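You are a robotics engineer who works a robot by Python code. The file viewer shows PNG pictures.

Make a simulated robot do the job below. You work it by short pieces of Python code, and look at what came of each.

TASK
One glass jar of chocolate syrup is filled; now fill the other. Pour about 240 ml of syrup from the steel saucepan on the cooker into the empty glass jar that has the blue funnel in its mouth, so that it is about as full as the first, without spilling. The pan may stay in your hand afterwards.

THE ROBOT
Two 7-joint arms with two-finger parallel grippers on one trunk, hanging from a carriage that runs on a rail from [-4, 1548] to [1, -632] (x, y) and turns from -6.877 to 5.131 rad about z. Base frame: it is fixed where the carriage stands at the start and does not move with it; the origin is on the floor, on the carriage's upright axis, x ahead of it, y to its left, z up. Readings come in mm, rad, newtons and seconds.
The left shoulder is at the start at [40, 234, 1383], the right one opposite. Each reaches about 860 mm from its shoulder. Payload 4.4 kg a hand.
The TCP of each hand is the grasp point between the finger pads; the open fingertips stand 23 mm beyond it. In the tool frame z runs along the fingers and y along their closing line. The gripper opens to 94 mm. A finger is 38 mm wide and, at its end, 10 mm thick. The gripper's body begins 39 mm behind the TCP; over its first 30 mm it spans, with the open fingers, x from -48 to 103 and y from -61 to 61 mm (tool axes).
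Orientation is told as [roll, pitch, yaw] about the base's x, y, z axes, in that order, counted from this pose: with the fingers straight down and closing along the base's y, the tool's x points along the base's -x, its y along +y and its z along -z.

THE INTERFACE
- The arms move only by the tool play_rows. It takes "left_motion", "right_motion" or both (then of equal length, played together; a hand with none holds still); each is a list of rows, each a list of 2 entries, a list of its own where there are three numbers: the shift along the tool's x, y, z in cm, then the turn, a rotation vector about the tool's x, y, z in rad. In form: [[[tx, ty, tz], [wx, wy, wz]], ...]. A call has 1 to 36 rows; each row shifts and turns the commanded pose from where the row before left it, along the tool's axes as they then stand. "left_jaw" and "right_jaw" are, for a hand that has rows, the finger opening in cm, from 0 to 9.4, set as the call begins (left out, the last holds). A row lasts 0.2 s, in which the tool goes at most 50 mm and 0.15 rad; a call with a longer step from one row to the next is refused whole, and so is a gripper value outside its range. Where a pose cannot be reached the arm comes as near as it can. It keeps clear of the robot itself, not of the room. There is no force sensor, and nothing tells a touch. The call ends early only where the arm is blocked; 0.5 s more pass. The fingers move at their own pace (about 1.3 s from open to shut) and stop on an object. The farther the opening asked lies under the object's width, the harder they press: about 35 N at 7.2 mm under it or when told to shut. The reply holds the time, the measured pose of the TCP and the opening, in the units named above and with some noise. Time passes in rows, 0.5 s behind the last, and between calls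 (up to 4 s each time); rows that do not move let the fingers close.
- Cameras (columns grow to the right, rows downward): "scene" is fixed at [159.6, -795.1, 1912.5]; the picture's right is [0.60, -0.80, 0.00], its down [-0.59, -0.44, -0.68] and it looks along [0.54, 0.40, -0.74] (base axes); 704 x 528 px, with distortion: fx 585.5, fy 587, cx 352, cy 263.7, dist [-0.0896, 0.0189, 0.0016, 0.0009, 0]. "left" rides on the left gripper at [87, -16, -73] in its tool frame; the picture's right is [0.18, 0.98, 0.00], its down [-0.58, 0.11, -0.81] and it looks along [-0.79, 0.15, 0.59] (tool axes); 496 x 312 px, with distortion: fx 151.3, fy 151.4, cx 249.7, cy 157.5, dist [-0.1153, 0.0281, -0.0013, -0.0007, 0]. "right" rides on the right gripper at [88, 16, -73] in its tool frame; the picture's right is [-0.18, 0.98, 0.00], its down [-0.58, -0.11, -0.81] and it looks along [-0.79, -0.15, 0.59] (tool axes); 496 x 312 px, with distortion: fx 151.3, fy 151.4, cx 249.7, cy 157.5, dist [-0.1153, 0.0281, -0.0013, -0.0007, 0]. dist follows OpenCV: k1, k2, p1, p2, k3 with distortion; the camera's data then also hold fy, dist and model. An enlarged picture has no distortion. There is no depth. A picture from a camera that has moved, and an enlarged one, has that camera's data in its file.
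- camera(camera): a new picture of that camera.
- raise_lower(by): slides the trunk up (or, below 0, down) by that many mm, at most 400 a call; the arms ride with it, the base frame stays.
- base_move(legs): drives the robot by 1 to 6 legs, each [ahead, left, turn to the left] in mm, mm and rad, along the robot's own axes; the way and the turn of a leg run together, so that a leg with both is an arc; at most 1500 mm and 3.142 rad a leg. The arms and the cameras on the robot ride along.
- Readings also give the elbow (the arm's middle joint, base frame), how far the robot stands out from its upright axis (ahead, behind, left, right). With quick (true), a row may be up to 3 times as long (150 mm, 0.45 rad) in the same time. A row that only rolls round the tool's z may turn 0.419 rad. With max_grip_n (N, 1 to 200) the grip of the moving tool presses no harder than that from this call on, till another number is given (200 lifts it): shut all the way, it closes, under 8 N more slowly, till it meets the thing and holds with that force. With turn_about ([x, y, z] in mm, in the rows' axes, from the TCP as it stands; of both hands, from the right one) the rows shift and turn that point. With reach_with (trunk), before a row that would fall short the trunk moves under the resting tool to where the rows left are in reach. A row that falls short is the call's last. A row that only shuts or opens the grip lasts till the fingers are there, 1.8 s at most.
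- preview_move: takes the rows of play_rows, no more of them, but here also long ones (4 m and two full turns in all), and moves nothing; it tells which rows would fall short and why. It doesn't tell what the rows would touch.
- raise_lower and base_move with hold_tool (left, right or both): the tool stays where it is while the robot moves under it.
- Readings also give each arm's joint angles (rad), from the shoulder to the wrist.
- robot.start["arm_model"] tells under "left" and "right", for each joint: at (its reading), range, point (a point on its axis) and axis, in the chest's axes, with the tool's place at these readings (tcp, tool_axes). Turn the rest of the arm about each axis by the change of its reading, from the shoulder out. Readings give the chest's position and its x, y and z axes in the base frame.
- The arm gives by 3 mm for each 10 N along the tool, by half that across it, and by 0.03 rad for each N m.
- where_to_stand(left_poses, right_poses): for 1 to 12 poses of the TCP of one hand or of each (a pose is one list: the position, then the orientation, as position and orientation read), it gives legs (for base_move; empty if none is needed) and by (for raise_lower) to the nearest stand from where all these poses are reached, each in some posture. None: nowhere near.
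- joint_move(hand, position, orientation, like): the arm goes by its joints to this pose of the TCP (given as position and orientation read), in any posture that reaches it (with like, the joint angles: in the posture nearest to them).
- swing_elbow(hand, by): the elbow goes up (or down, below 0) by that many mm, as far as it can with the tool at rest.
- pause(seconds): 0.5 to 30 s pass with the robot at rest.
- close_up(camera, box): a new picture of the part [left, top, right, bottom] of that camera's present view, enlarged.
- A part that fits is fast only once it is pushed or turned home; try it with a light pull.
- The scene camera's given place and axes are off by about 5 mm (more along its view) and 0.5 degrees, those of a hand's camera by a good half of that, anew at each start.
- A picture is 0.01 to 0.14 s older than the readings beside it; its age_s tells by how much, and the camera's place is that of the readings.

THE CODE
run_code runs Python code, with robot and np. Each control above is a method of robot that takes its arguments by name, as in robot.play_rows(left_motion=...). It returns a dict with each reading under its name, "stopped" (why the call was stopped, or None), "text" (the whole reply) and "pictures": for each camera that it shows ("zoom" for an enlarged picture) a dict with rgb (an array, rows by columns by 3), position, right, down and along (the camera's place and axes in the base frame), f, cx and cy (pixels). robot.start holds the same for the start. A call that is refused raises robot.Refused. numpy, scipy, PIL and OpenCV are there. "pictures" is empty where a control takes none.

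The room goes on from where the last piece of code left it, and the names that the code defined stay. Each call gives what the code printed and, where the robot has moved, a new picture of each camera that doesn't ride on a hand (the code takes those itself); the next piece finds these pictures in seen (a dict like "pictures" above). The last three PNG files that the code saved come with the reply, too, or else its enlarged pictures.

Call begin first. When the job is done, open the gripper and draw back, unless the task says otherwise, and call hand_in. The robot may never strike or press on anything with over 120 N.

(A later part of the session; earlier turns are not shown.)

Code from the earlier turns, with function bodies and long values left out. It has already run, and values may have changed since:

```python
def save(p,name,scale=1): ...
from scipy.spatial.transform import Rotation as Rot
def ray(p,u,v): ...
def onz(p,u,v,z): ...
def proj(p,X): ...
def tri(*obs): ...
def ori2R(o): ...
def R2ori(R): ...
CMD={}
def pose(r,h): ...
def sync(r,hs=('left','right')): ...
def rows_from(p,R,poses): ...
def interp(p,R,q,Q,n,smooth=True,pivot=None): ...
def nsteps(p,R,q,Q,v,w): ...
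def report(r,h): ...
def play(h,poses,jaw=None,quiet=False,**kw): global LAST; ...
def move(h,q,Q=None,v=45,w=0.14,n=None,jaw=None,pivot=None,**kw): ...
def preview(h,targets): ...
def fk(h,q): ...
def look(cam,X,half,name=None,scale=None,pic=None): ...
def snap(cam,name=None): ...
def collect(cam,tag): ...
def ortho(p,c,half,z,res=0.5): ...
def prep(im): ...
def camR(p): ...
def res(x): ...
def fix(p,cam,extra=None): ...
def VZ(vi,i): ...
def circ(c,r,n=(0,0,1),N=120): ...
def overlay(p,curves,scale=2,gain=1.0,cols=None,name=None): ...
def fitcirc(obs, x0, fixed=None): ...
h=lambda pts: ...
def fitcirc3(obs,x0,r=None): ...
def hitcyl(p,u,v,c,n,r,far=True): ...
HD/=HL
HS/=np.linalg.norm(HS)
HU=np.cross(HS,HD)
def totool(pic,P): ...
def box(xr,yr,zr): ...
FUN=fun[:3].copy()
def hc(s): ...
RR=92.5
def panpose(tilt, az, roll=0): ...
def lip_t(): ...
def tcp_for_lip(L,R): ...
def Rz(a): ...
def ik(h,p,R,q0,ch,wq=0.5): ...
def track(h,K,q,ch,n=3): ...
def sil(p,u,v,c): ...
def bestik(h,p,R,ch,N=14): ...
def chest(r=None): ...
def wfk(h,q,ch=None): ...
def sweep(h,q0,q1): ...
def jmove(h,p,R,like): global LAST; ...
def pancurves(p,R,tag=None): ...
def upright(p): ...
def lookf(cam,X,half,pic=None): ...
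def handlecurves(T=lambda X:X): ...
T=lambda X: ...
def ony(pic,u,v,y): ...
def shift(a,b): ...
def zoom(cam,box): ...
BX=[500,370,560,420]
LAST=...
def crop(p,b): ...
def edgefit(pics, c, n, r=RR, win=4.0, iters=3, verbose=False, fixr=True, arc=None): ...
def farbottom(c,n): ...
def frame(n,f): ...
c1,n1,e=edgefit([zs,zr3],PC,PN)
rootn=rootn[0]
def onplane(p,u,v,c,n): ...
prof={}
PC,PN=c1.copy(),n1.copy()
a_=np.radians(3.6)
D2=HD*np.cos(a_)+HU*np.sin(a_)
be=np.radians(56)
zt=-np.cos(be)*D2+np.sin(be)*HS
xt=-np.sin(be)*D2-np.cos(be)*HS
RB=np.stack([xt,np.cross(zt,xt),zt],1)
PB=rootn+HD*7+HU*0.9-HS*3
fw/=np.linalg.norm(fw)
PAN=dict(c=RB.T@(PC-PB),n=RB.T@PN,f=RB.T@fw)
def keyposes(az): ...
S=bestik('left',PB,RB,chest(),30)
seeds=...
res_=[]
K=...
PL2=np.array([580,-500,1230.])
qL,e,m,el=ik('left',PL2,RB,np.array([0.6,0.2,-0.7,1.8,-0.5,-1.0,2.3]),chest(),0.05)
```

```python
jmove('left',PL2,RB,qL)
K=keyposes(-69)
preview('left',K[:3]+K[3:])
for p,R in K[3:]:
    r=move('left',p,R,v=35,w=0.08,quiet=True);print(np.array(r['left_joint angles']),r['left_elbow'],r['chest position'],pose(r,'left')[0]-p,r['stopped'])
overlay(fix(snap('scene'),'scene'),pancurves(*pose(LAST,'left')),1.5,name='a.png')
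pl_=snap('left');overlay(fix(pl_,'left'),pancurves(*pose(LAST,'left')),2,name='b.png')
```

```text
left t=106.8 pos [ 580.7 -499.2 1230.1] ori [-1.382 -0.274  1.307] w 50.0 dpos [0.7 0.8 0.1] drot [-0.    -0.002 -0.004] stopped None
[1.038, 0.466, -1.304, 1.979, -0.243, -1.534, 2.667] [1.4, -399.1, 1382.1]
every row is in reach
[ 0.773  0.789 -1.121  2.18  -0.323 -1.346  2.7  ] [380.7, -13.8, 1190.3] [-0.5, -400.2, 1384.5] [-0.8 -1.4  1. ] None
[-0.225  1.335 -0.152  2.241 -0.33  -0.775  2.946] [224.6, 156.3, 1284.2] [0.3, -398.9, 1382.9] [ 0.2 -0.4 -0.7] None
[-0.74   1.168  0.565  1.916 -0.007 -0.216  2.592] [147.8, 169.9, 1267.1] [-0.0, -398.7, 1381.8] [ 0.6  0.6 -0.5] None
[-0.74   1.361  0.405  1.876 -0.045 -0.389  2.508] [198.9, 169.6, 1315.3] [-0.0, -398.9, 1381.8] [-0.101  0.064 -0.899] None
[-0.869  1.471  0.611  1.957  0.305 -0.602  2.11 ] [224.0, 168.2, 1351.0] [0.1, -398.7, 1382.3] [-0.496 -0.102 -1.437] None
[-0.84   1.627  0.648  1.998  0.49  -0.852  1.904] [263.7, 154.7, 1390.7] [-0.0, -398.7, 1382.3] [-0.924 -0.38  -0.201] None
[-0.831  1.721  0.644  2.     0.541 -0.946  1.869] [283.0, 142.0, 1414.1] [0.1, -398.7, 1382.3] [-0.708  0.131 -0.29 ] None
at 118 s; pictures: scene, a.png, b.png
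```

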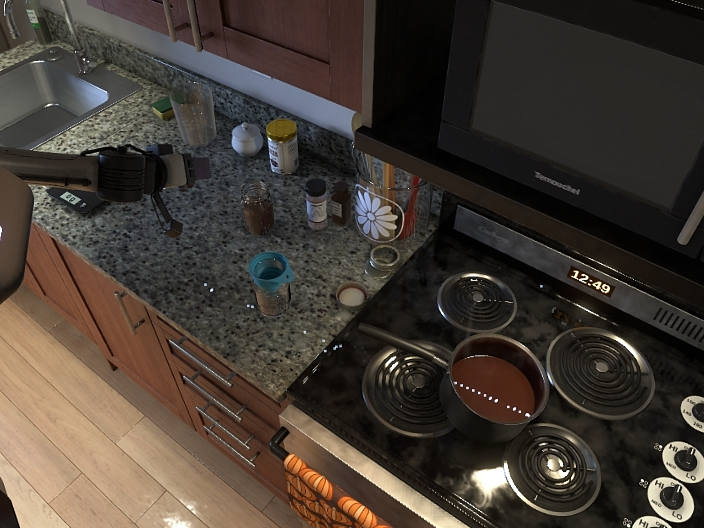

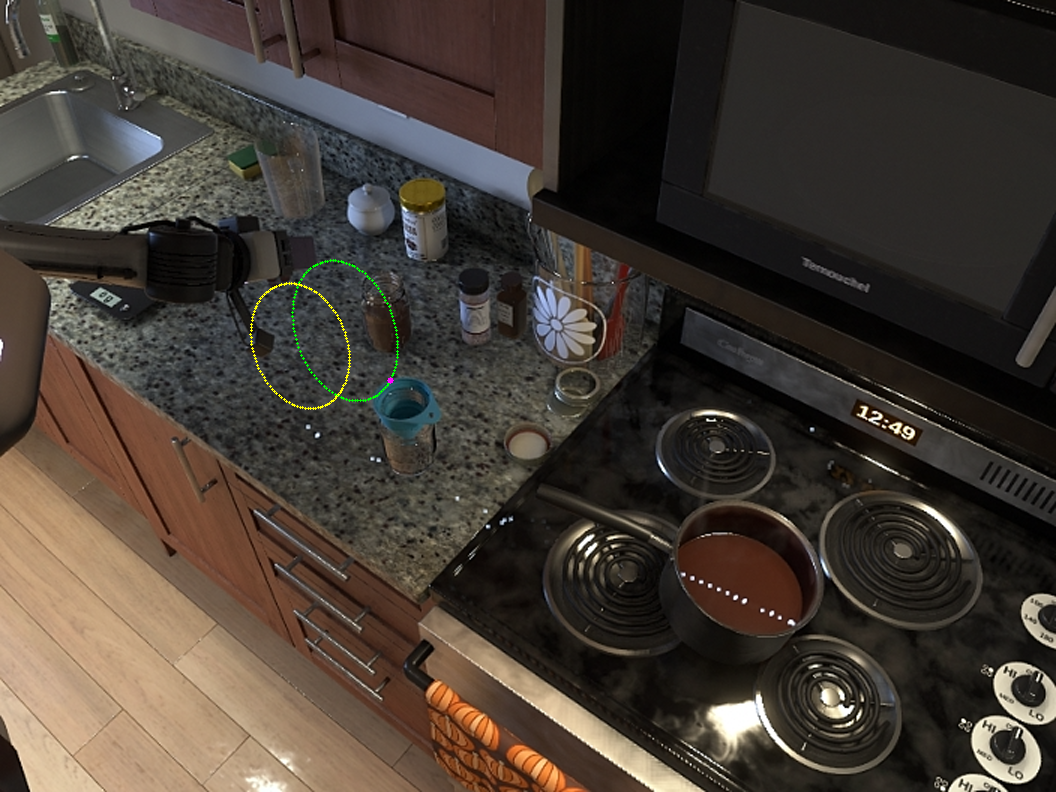

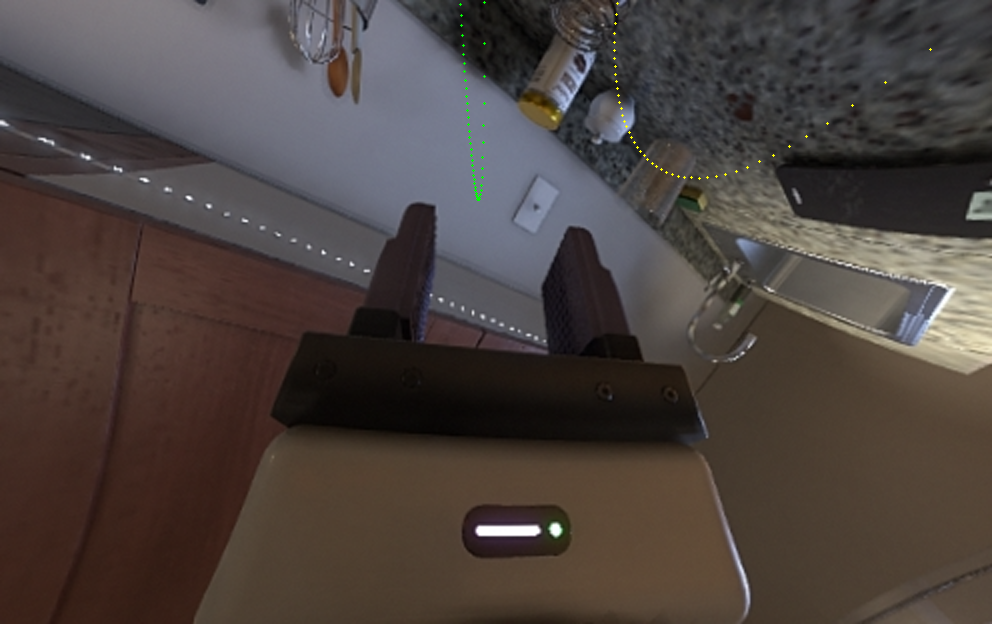

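```python
for p,R in [K[6],K[5],K[4],K[3]]:
    r=move('left',p,R,quiet=True);print(np.array(r['left_joint angles']),r['left_elbow'])
r=move('left',PB-RB[:,2]*110+[0,0,60],RB,jaw=4.2)
r=move('left',PB-RB[:,2]*60,RB,v=20);print(np.array(r['left_joint angles']),r['left_elbow'])
P=pose(r,'left')
pl_=snap('left','a.png')
prof_pts=np.array(list(prof.values()))
zl=lookf('left',rootn,80,pic=pl_);overlay(zl,[prof_pts,circ(PC,RR,PN,400)],2,1.5,name='b.png')
zs=lookf('scene',rootn+[-30,0,0],130);overlay(zs,[prof_pts,PB+box((-19,19),(-21,-31),(23,-27))@RB.T],1,1.5,name='c.png')
```

```text
[-0.651  1.319  0.358  1.868  0.061 -0.38   2.36 ] [191.1, 166.9, 1298.2]
[-0.679  1.127  0.543  1.918  0.148 -0.225  2.396] [142.4, 163.7, 1255.1]
[-0.25   1.011  0.079  2.243 -0.072 -0.707  2.417] [184.6, 119.7, 1183.7]
[ 0.347  0.464 -0.541  2.175 -0.374 -1.162  2.175] [284.3, -83.1, 1069.5]
left t=127.7 pos [ 619.9 -537.8 1114.9] ori [-1.38  -0.272  1.309] w 41.8 dpos [ 0.281 -0.849 -0.185] drot [-0.002  0.001 -0.002] stopped None
left t=129.4 pos [ 668.3 -549.1 1045.2] ori [-1.38 -0.27  1.31] w 41.8 dpos [ 0.58  -1.995 -0.761] drot [-0.004  0.001 -0.001] stopped None
[ 0.55   0.045 -0.712  1.253 -0.84  -0.789  2.555] [311.0, -253.1, 1073.9]
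at 129 s; pictures: scene, a.png, b.png, c.png
```

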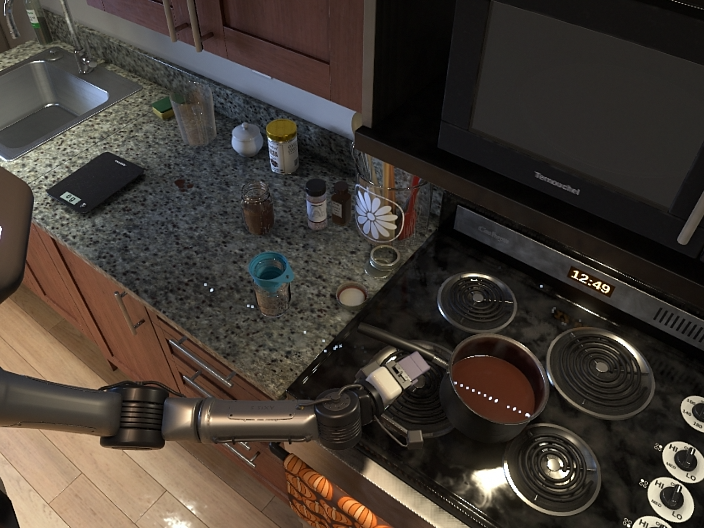

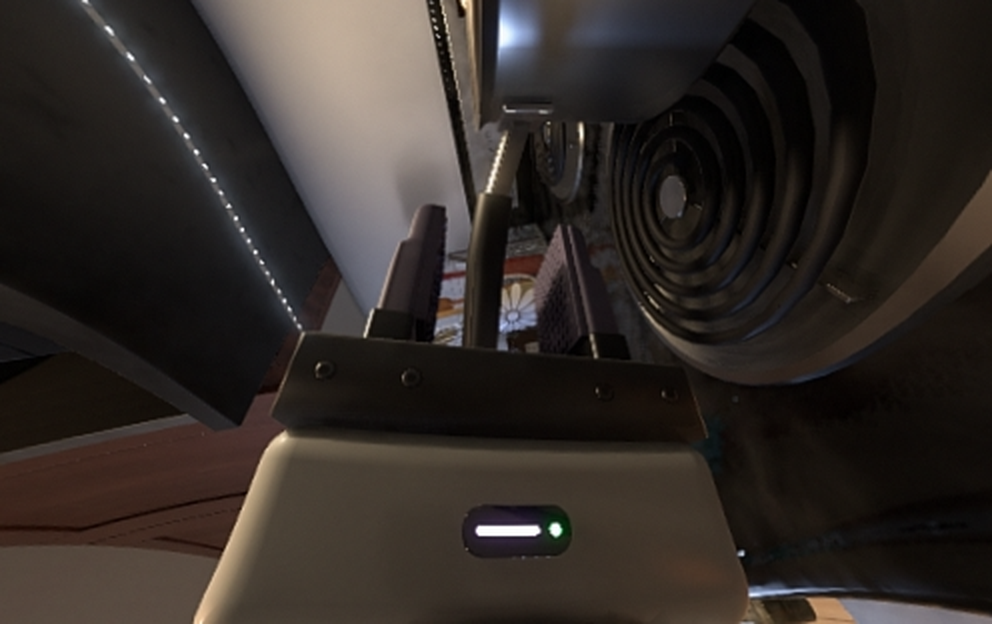

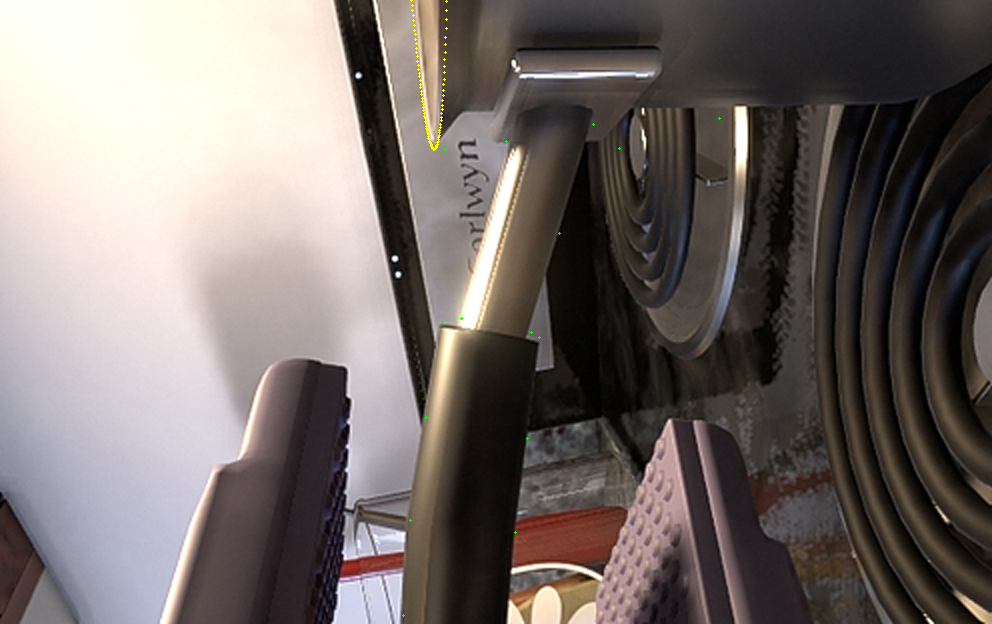

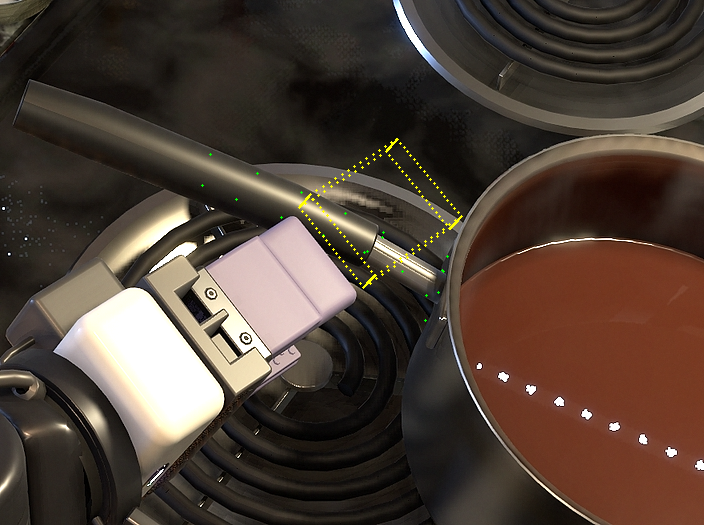

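```python
ref=zoom('scene',BX)
off=np.array([-0.3,1.5,0.5])
r=move('left',PB+off,RB,v=10);print('pan shift',shift(ref,zoom('scene',BX)),RB.T@(pose(r,'left')[0]-PB))
pl_=snap('left')
zl=lookf('left',rootn,60,pic=pl_);overlay(zl,[],2,1.5,name='b.png')
zs=lookf('scene',rootn+[-20,10,0],110);overlay(zs,[],1,1.5,name='c.png')
```

```text
left t=131.7 pos [ 727.1 -559.1 1035.2] ori [-1.38 -0.27  1.31] w 41.8 dpos [ 1.96  -1.311 -0.313] drot [-0.004  0.001 -0.001] stopped None
pan shift [-0.009 -0.   ] [-0.638 -0.31   1.524]
at 132 s; pictures: scene, b.png, c.png
```

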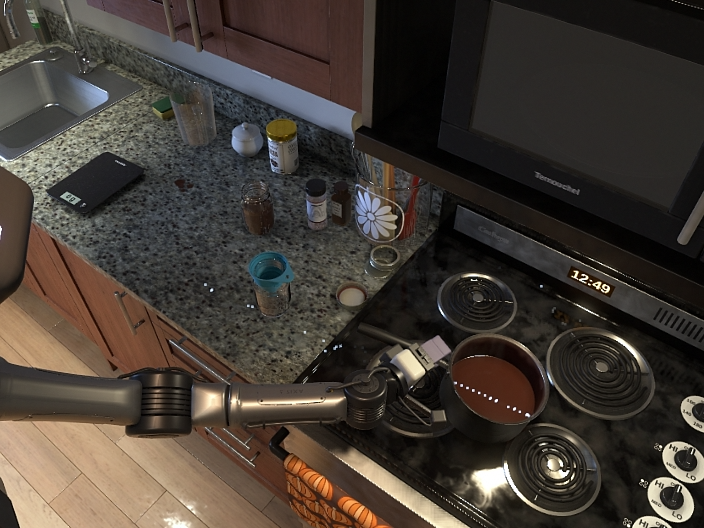

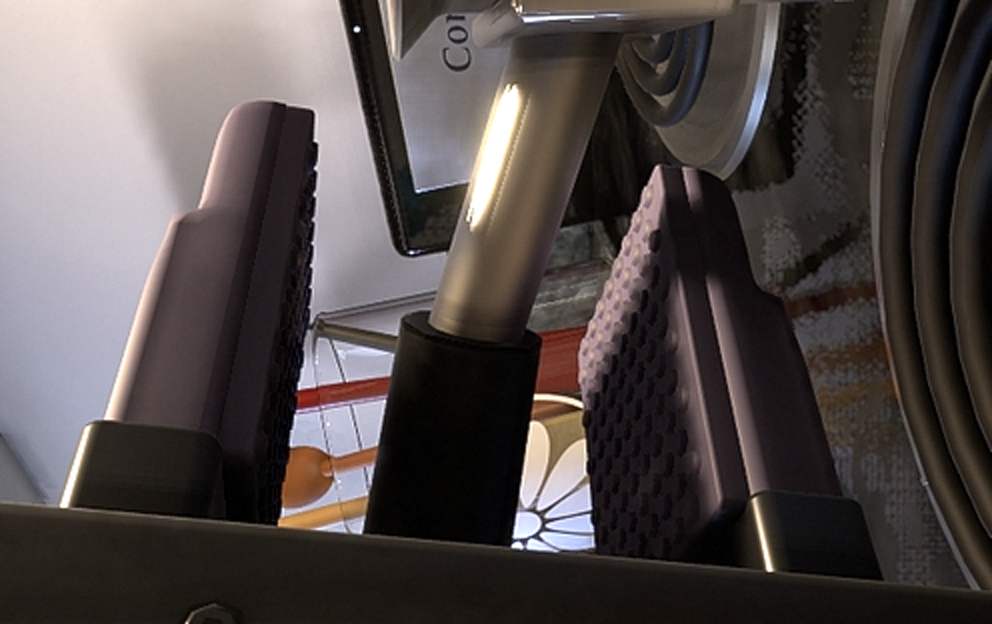

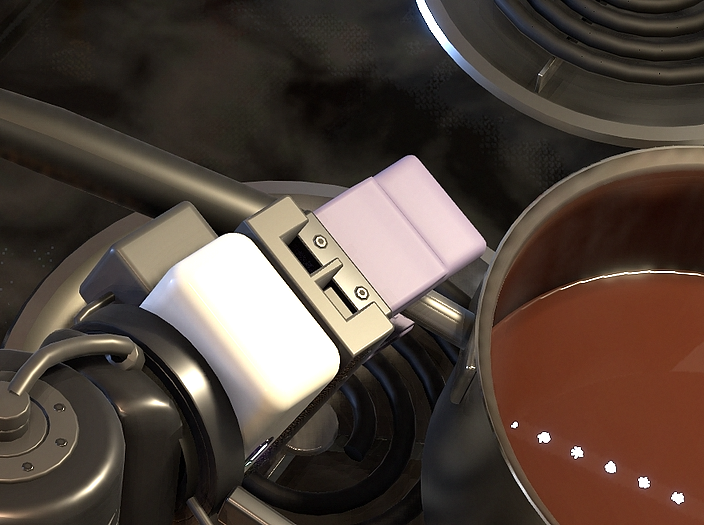

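```python
r=move('left',CMD['left'][0]-RB[:,2]*1.5,RB,n=3)
r=play('left',[CMD['left']]*7,jaw=0.0);print('pan shift',shift(ref,zoom('scene',BX)))
r=move('right',[520,-830,1060.],ori2R([0,-0.85,0.55]));report(r,'left')
GP=pose(r,'left');GCMD=CMD['left']
LB=[190,50,320,180]
gref=zoom('left',LB);overlay(gref,[],2,2,name='b.png')
zs=lookf('scene',[750,-650,990],170);zr3=lookf('right',[765,-675,990],170)
c1,n1,e=edgefit([zs,zr3],PC,PN);print(c1,n1,e,np.degrees(np.arccos(n1[2])),farbottom(c1,n1))
overlay(zr3,[circ(c1,RR,n1)],2,1.5,name='c.png')
```

```text
left t=132.5 pos [ 724.6 -558.5 1036.5] ori [-1.38  -0.27   1.309] w 41.8 dpos [ 0.903 -1.016  0.714] drot [-0.004  0.001 -0.002] stopped None
left t=134.7 pos [ 724.2 -558.9 1036.5] ori [-1.374 -0.28   1.306] w 19.2 dpos [ 0.503 -1.416  0.714] drot [ 0.007  0.004 -0.003] stopped None
pan shift [-0.971  0.281]
right t=136.2 pos [ 519.3 -830.4 1060.2] ori [ 0.003 -0.848  0.547] w 93.9 dpos [-0.7 -0.4  0.2] drot [ 0.001  0.003 -0.001] stopped None
left t=136.2 pos [ 724.1 -558.8 1036.4] ori [-1.376 -0.279  1.308] w 19.2 dpos [ 0.403 -1.316  0.614] drot [ 0.006  0.002 -0.001] stopped None
[ 772.253 -679.51  1021.397] [ 0.043 -0.133  0.99 ] 0.2593263186578603 8.037612539242302 [ 792.707 -743.217  923.075]
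at 136 s; pictures: scene, b.png, c.png
```

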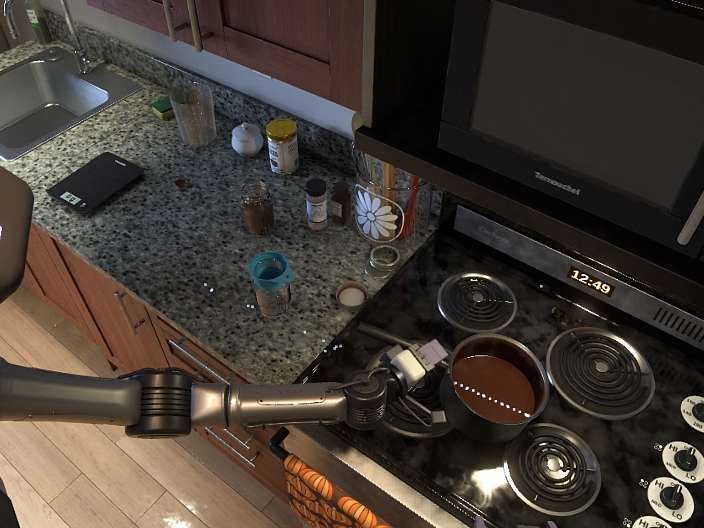

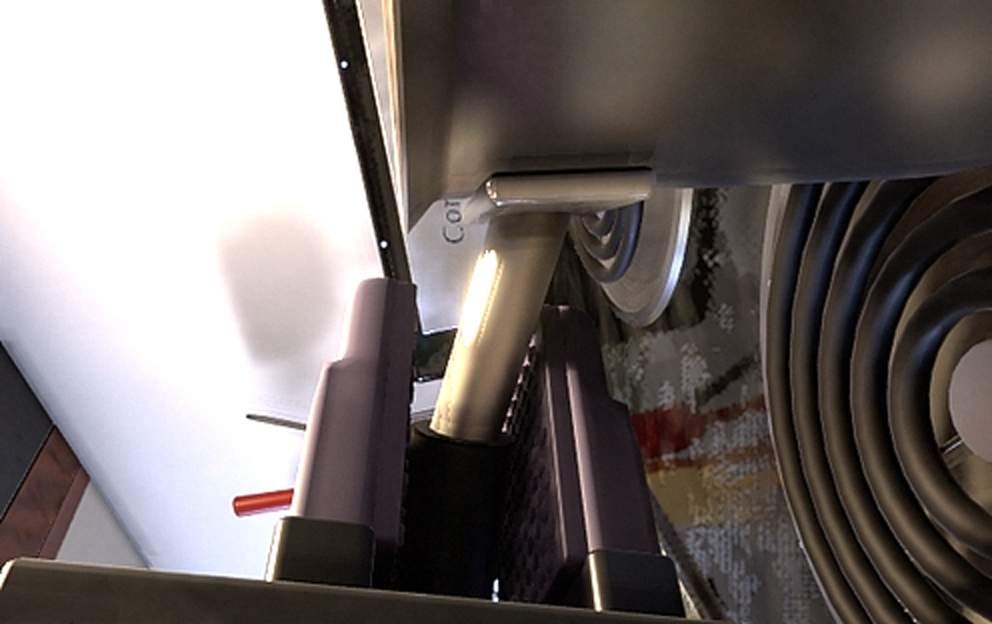

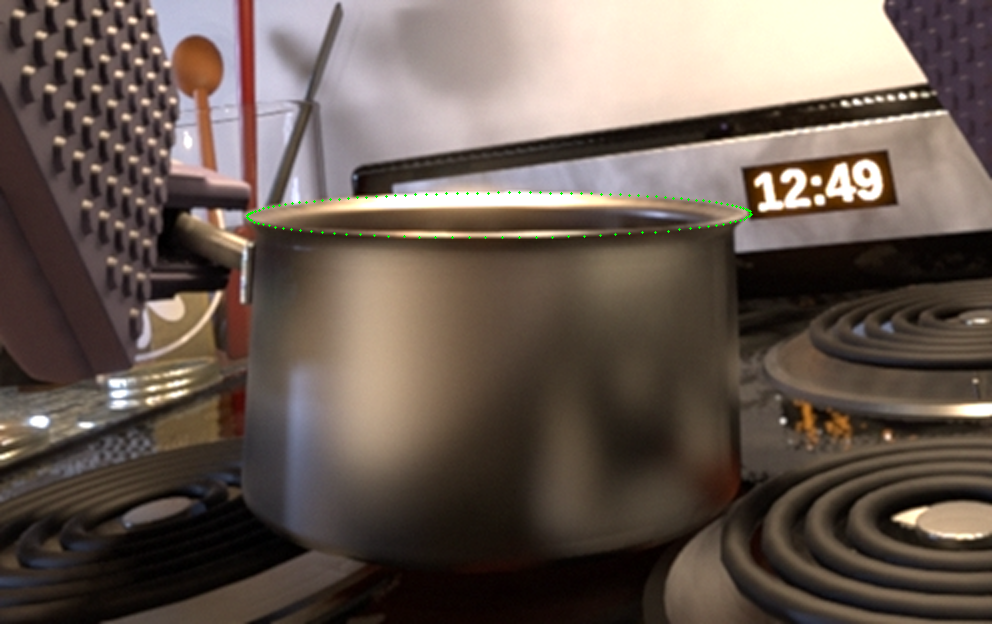

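```python
PC,PN=c1.copy(),n1.copy()
PAN=dict(c=GP[1].T@(PC-GP[0]),n=GP[1].T@PN,f=GP[1].T@frame(PN,fw)[:,0])
p0,R0_=GCMD
for k in (1,2,3,4):
    r=move('left',p0+[0,0,5*k],Rot.from_rotvec(-HS*0.02*k).as_matrix()@R0_,n=4)
g=zoom('left',LB);overlay(g,[],2,2,name='b.png')
P=pose(r,'left')
zs=lookf('scene',[750,-650,1010],170);zr3=lookf('right',[765,-675,990],170)
c1,n1,e=edgefit([zs,zr3],P[0]+P[1]@PAN['c'],P[1]@PAN['n'],win=8);print(c1,n1,e,np.degrees(np.arccos(n1[2])),farbottom(c1,n1))
overlay(zr3,[circ(c1,RR,n1)]+pancurves(*P),2,1.5,name='c.png')
```

```text
left t=137.3 pos [ 723.9 -558.4 1036.4] ori [-1.369 -0.28   1.307] w 19.2 dpos [ 0.203 -0.916 -4.386] drot [ 0.027  0.016 -0.001] stopped None
left t=138.5 pos [ 722.6 -557.8 1042. ] ori [-1.377 -0.28   1.308] w 20.2 dpos [-1.097 -0.316 -3.786] drot [ 0.044  0.015 -0.002] stopped None
left t=140.0 pos [ 722.7 -557.2 1048.8] ori [-1.417 -0.229  1.317] w 20.3 dpos [-0.997  0.284 -1.986] drot [ 0.004 -0.002 -0.003] stopped None
left t=141.7 pos [ 725.  -557.6 1055.8] ori [-1.423 -0.212  1.321] w 20.3 dpos [ 1.303 -0.116  0.014] drot [0.004 0.003 0.   ] stopped None
[ 771.785 -679.975 1048.762] [ 0.024 -0.079  0.997] 0.5061351841779422 4.753768336935535 [ 792.568 -749.361  954.434]
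at 142 s; pictures: scene, b.png, c.png
```

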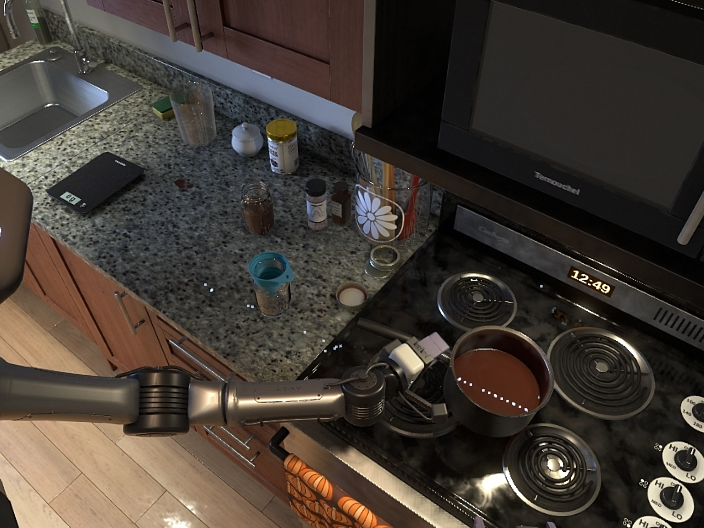

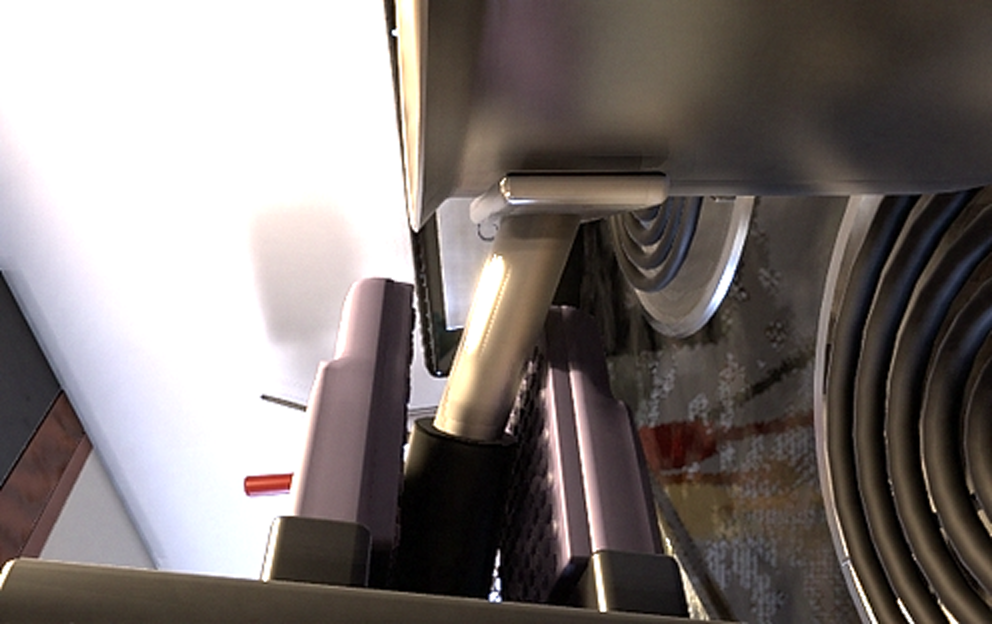

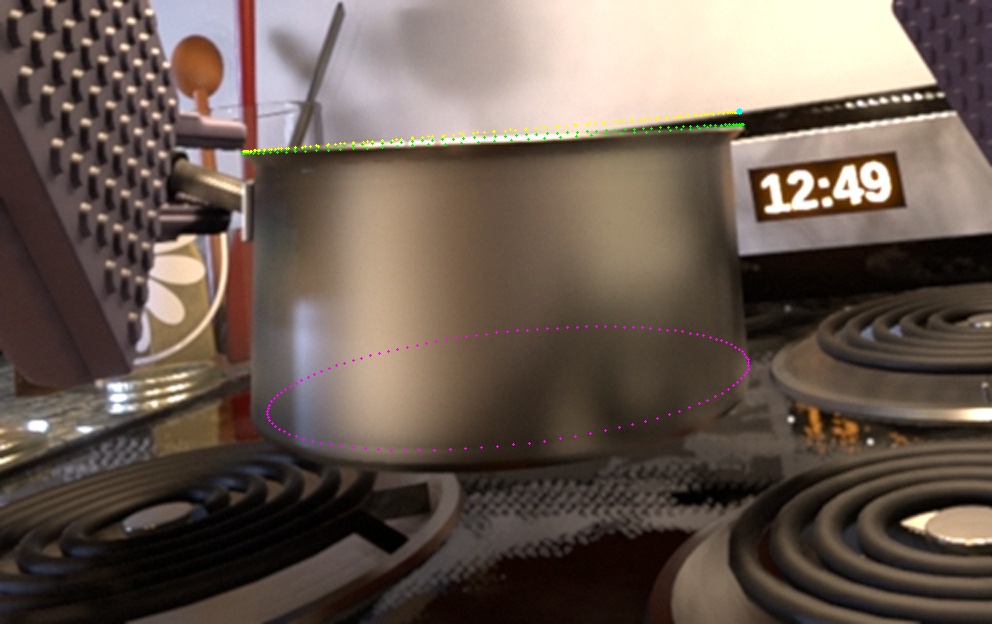

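```python
r=robot.pause(seconds=10);LAST=r;report(r,'left')
g2_=zoom('left',LB)
SB=(200,60,340,130)
print('creep px',shift(crop(g,SB),crop(g2_,SB)),' first droop px',shift(crop(gref,SB),crop(g,SB)))
gx,gy=np.meshgrid(np.arange(-85,85.1,0.5),np.arange(-85,85.1,0.5));msk=gx**2+gy**2<=85**2
def Vheld(t,H=92,lipr=92.0):
    hgt=H+(gx-lipr)*np.tan(np.radians(t));return np.clip(hgt,0,None)[msk].sum()*0.25/1000
def Vheld2(t,H=92):
    # the liquid must pass both the inner corner (85,H-5) and the lip (92,H)
    tt=np.tan(np.radians(t));h0=max(H-92*tt,H-5-85*tt);return np.clip(h0+gx*tt,0,None)[msk].sum()*0.25/1000
for t in range(28,58,2): print(t,round(Vheld(t)),round(Vheld2(t)),round(Vheld(t,92,85)))
print(np.pi*85**2*29.8/1000)
```

```text
left t=151.7 pos [ 724.7 -558.  1055.6] ori [-1.423 -0.21   1.319] w 20.3 dpos [ 1.003 -0.516 -0.186] drot [ 0.003  0.004 -0.002] stopped None
creep px [-0.055  0.09 ]  first droop px [7.847 0.286]
28 978 978 1062
30 888 888 976
32 803 803 893
34 726 726 816
36 656 657 745
38 592 599 681
40 534 546 621
42 481 498 567
44 432 453 517
46 388 412 470
48 347 375 428
50 310 340 389
52 276 308 352
54 244 278 318
56 215 251 287
676.4006062811503
at 152 s; pictures: scene, 337_zoom.png
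```

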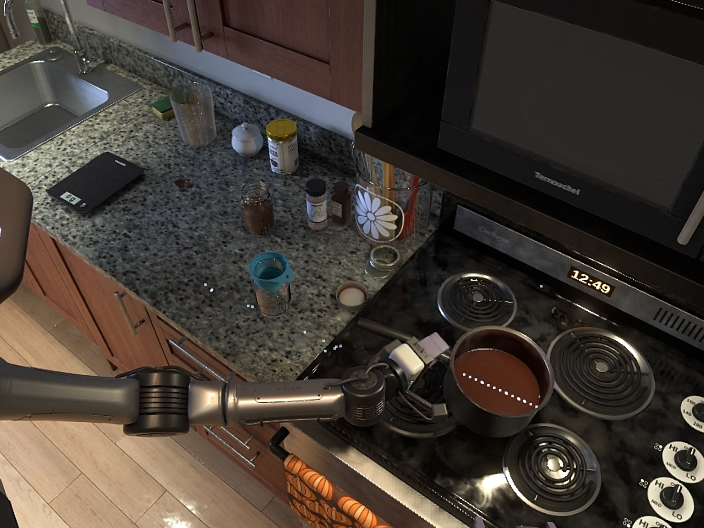

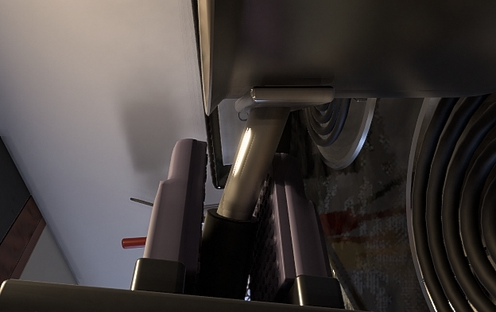

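```python
P=pose(LAST,'left')
PAN=dict(c=P[1].T@(c1-P[0]),n=P[1].T@n1,f=P[1].T@frame(n1,fw)[:,0]);print(PAN)
AZ=np.degrees(np.arctan2(fw[1],fw[0]));print(AZ)
def panstate(r=None):
    p,R=pose(r or LAST,'left');c=p+R@PAN['c'];n=R@PAN['n'];d=np.array([n[0],n[1],0]);d/=np.linalg.norm(d);f=d-n*(d@n);f/=np.linalg.norm(f)
    return dict(c=c,n=n,tilt=np.degrees(np.arccos(n[2])),az=np.degrees(np.arctan2(n[1],n[0])),lip=c+RR*f)
piv=PAN['c']-PAN['n']*94+PAN['f']*85
B0=P[0]+P[1]@piv;print(B0)
R=panpose(24,AZ)
r=move('left',B0+[-15,10,15]-R@piv,R,n=18,pivot=piv)
print(panstate());g3_=zoom('left',LB);print('slip px',shift(crop(g,SB),crop(g3_,SB)))
st=panstate()
zs=lookf('scene',st['c']+[0,0,-30],170);zr3=lookf('right',st['c']+[0,0,-30],170)
c1,n1,e=edgefit([zs,zr3],st['c'],st['n'],win=5);print(c1,n1,e,np.degrees(np.arccos(n1[2])))
overlay(zr3,[circ(c1,RR,n1)],2,1.5,name='c.png');overlay(zs,[circ(c1,RR,n1)],1,1.5,name='a.png');overlay(g3_,[],2,2,name='b.png')
```

```text
{'c': array([105.486, -26.513,  72.879]), 'n': array([-0.138, -0.985, -0.103]), 'f': array([ 0.816, -0.173,  0.552])}
-69.44443857113255
[ 799.268 -751.837  948.057]
left t=156.3 pos [ 727.8 -591.8 1132.3] ori [-1.2   -0.482  1.244] w 20.2 dpos [ 1.154  0.14  -0.784] drot [ 0.007  0.001 -0.   ] stopped None
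{'c': array([ 771.479, -704.465, 1081.898]), 'n': array([ 0.144, -0.387,  0.911]), 'tilt': np.float64(24.38945409491672), 'az': np.float64(-69.59812838824708), 'lip': array([ 800.847, -783.425, 1043.701])}
slip px [-3.701  0.709]
[ 772.639 -705.781 1082.21 ] [ 0.137 -0.393  0.91 ] 0.49381303105369273 24.562792850581925
at 156 s; pictures: scene, c.png, a.png, b.png
```

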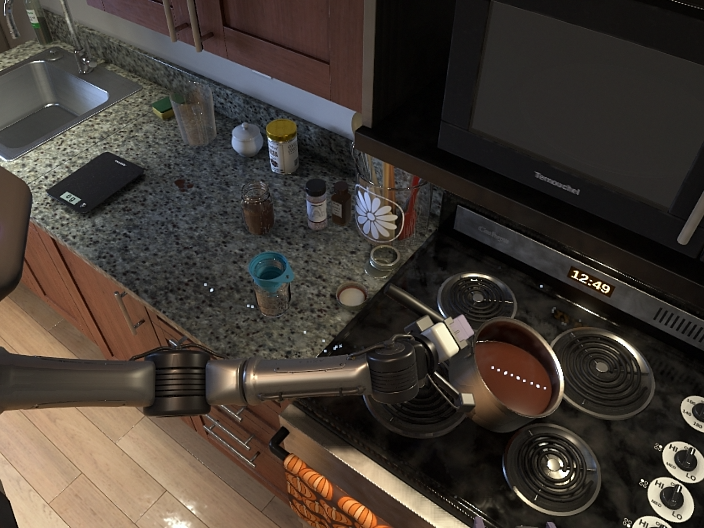

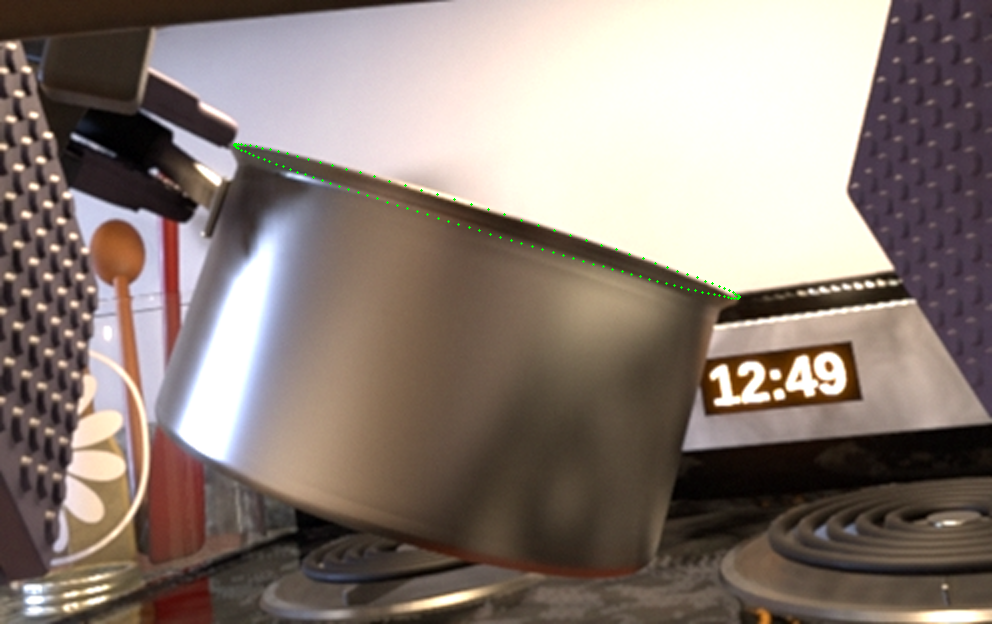

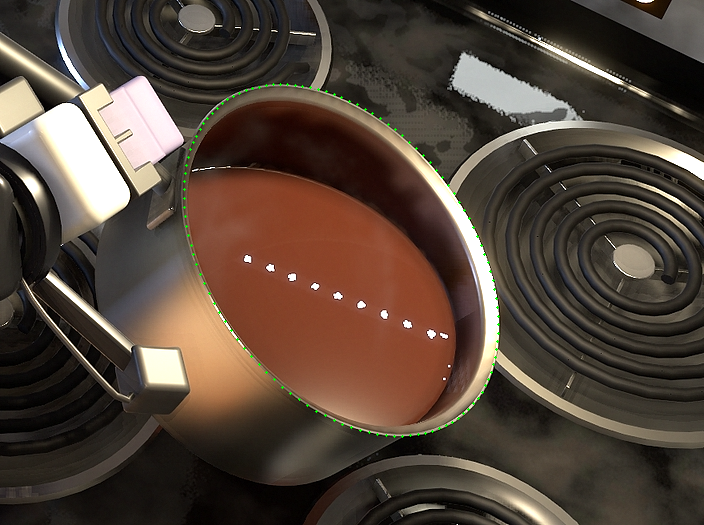

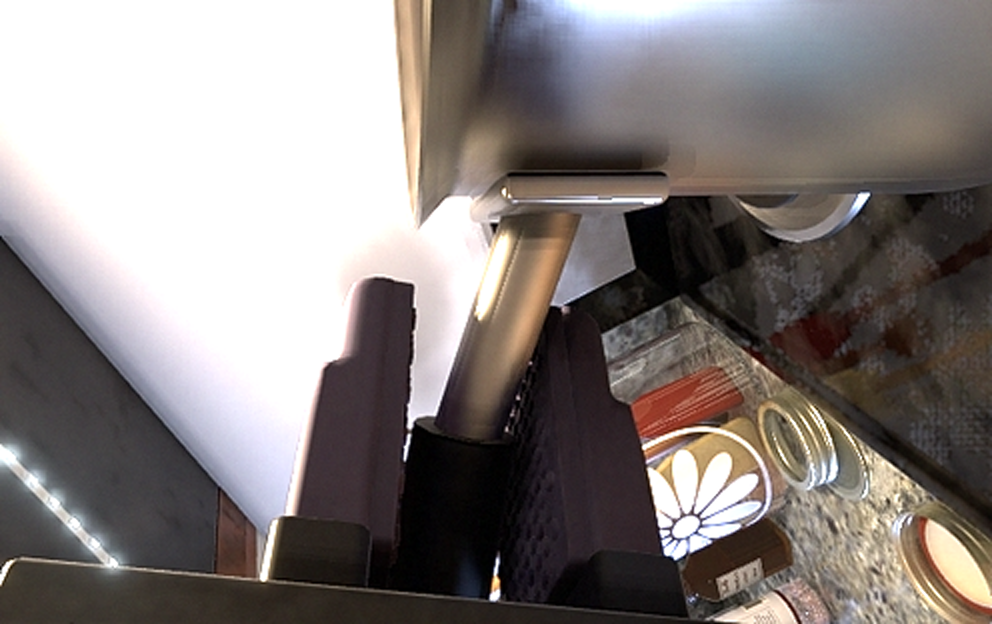

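```python
Rc=panpose(10,AZ)
way=[([665,-540,1195],Rc),([580,-370,1205],Rc),([580,-130,1205],Rc),([605,45,1205],Rc)]
preview('left',way)
for p,R in way[:2]:
    r=move('left',p,R,v=18,w=0.03);print(np.array(r['left_joint angles']),r['left_elbow'],panstate()['tilt'])
g3_=zoom('left',LB);overlay(g3_,[],2,2,name='b.png')
```

```text
every row is in reach
left t=160.1 pos [ 666.2 -540.8 1194.3] ori [-1.361 -0.283  1.306] w 20.3 dpos [ 1.2 -0.8 -0.7] drot [0.002 0.002 0.001] stopped None
[ 0.668  0.084 -0.667  1.581 -0.501 -1.07   2.162] [351.4, -250.0, 1106.0] 10.147357581184943
left t=163.9 pos [ 580.8 -371.8 1205. ] ori [-1.361 -0.281  1.304] w 20.3 dpos [ 0.8 -1.8  0. ] drot [ 0.     0.003 -0.001] stopped None
[ 0.372  0.463 -0.534  2.187 -0.314 -1.213  2.091] [293.5, -87.7, 1070.9] 10.055102932917032
at 164 s; pictures: scene, b.png
```

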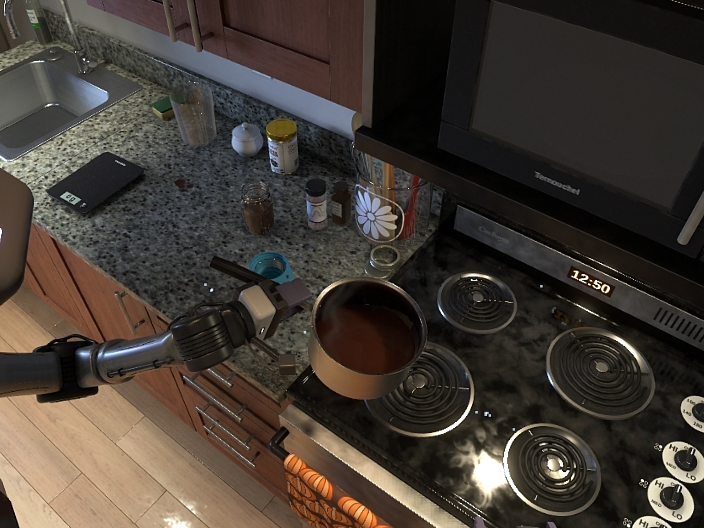

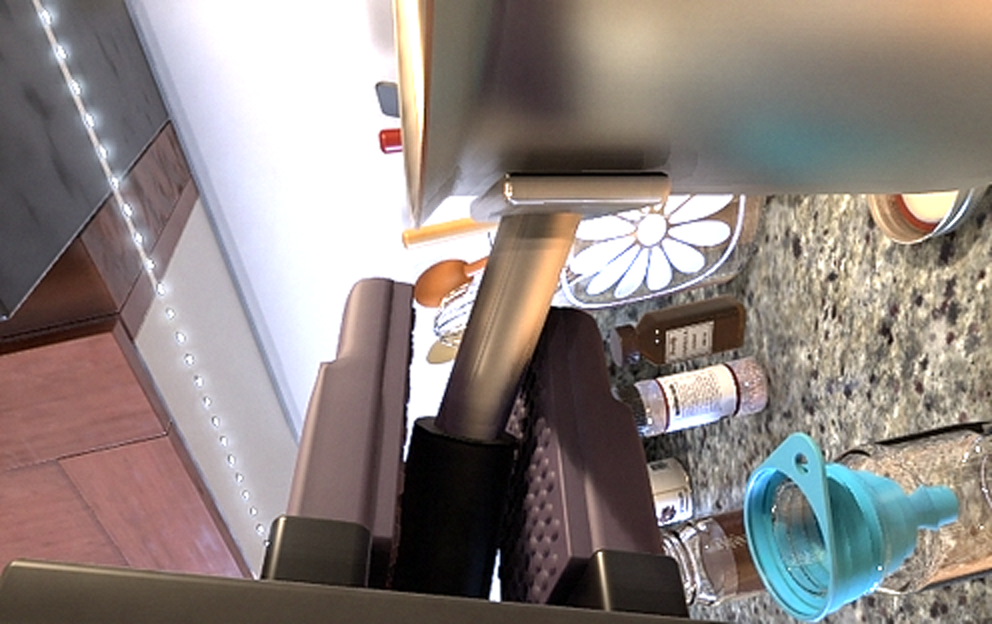

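```python
print('bottom z',(pose(LAST,'left')[0]+pose(LAST,'left')[1]@piv)[2])
for p,R in way[2:]:
    r=move('left',p,R,v=18,w=0.03);print(np.array(r['left_joint angles']),r['left_elbow'],panstate()['tilt'])
move('right',[470,-600,1130.],ori2R([0,-0.7,0.4]))
PR3=np.array([545,-290,1070.]);RR3=ori2R([0,-0.8,0.5])
preview('right',[(PR3,RR3)])
```

```text
bottom z 1078.6832724223286
left t=169.0 pos [ 580.1 -132.3 1204.1] ori [-1.362 -0.281  1.306] w 20.5 dpos [ 0.1 -2.3 -0.9] drot [-0.     0.002  0.001] stopped None
[-0.232  1.04   0.08   2.25   0.007 -0.744  2.335] [194.1, 127.9, 1192.4] 10.022404440336883
left t=174.5 pos [ 606.2   43.1 1202.5] ori [-1.362 -0.281  1.306] w 20.5 dpos [ 1.2 -1.9 -2.5] drot [-0.     0.002  0.001] stopped None
[-0.817  1.176  0.651  1.911  0.197 -0.208  2.365] [141.1, 172.1, 1279.0] 10.022404440336883
right t=177.4 pos [ 469.5 -600.6 1131.3] ori [-0.001 -0.703  0.403] w 93.9 dpos [-0.5 -0.6  1.3] drot [ 0.    -0.003  0.002] stopped None
every row is in reach
at 177 s; pictures: scene
```

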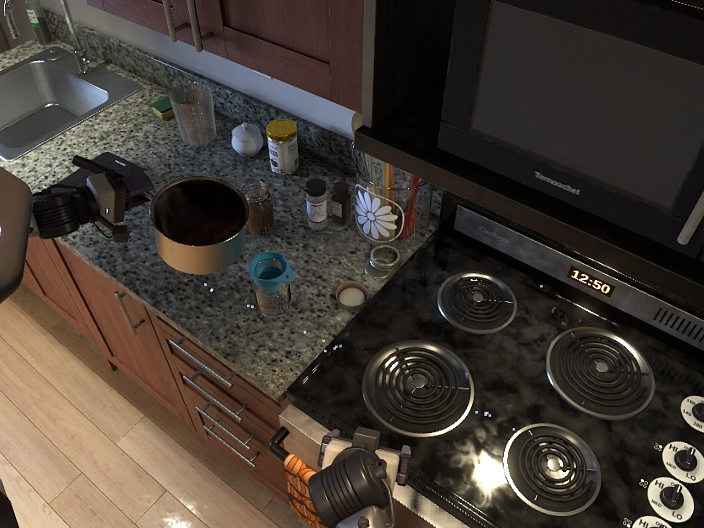

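```python
r=move('right',PR3,RR3);print(np.array(r['right_joint angles']))
dv=np.array([np.cos(np.radians(AZ)),np.sin(np.radians(AZ)),0]);sv=np.array([-dv[1],dv[0],0])
def pourpose(t,back,up,side=0):
    R=panpose(t,AZ);return tcp_for_lip(FUN+[0,0,up]-dv*back+sv*side,R),R
def clearance(p,R):
    c=p+R@PAN['c'];n=R@PAN['n'];X=np.vstack([circ(FUN,42),circ(FUN-[0,0,40],40),circ(FUN-[0,0,80],40)])-c
    z=X@n;rr=np.linalg.norm(X-np.outer(z,n),axis=1)
    d1=np.hypot(np.maximum(rr-87.5,0),np.maximum(np.maximum(z,-97-z),0));d2=np.hypot(rr-RR,z)
    return min(d1.min(),d2.min())
for t,b,u in [(26,25,70),(30,20,55),(33,18,45),(35,15,42),(35,15,35),(40,15,35),(45,15,30),(48,12,30)]: print(t,b,u,round(clearance(*pourpose(t,b,u)),1))
tp=pourpose(26,25,70)
path=interp(*CMD['left'],*tp,24,pivot=lip_t());print(min(clearance(*a) for a in path))
r=play('left',path);print(np.array(r['left_joint angles']))
def rel(X): d=X-FUN;return np.array([-d@dv,d@sv,d[2]])
st=panstate();print(st['tilt'],st['az'],rel(st['lip']))
zs=lookf('scene',st['c']+[10,-30,-40],190);zr3=lookf('right',FUN+[0,40,20],230)
c1,n1,e=edgefit([zs,zr3],st['c'],st['n'],win=4);print(c1-st['c'],n1-st['n'],e)
cs=[circ(st['c'],RR,st['n']),circ(FUN,41)]
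overlay(zr3,cs,2,1.5,name='c.png');overlay(zs,cs,1.5,2,name='a.png');overlay(zoom('left',LB),[],2,2,name='b.png')
```

```text
right t=180.1 pos [ 545.2 -290.4 1069.1] ori [ 0.003 -0.794  0.491] w 93.9 dpos [ 0.2 -0.4 -0.9] drot [-0.001  0.006 -0.007] stopped None
[ 1.005 -0.18  -1.485  1.321  0.433 -1.002  0.827]
26 25 70 20.4
30 20 55 13.5
33 18 45 9.4
35 15 42 7.0
35 15 35 3.0
40 15 35 6.8
45 15 30 7.1
48 12 30 7.2
20.409657933418217
left t=185.9 pos [ 630.1   31.2 1204.3] ori [-1.174 -0.499  1.23 ] w 20.4 dpos [ 0.844 -0.427 -0.895] drot [-0.002  0.005 -0.002] stopped None
[-0.897  1.34   0.679  1.902  0.305 -0.379  2.176]
25.979496173849004 -68.88228366877294 [24.27   0.909 69.175]
[-2.988 -0.635  0.377] [-0.005 -0.01  -0.004] 0.3134361122815369
at 186 s; pictures: scene, c.png, a.png, b.png
```

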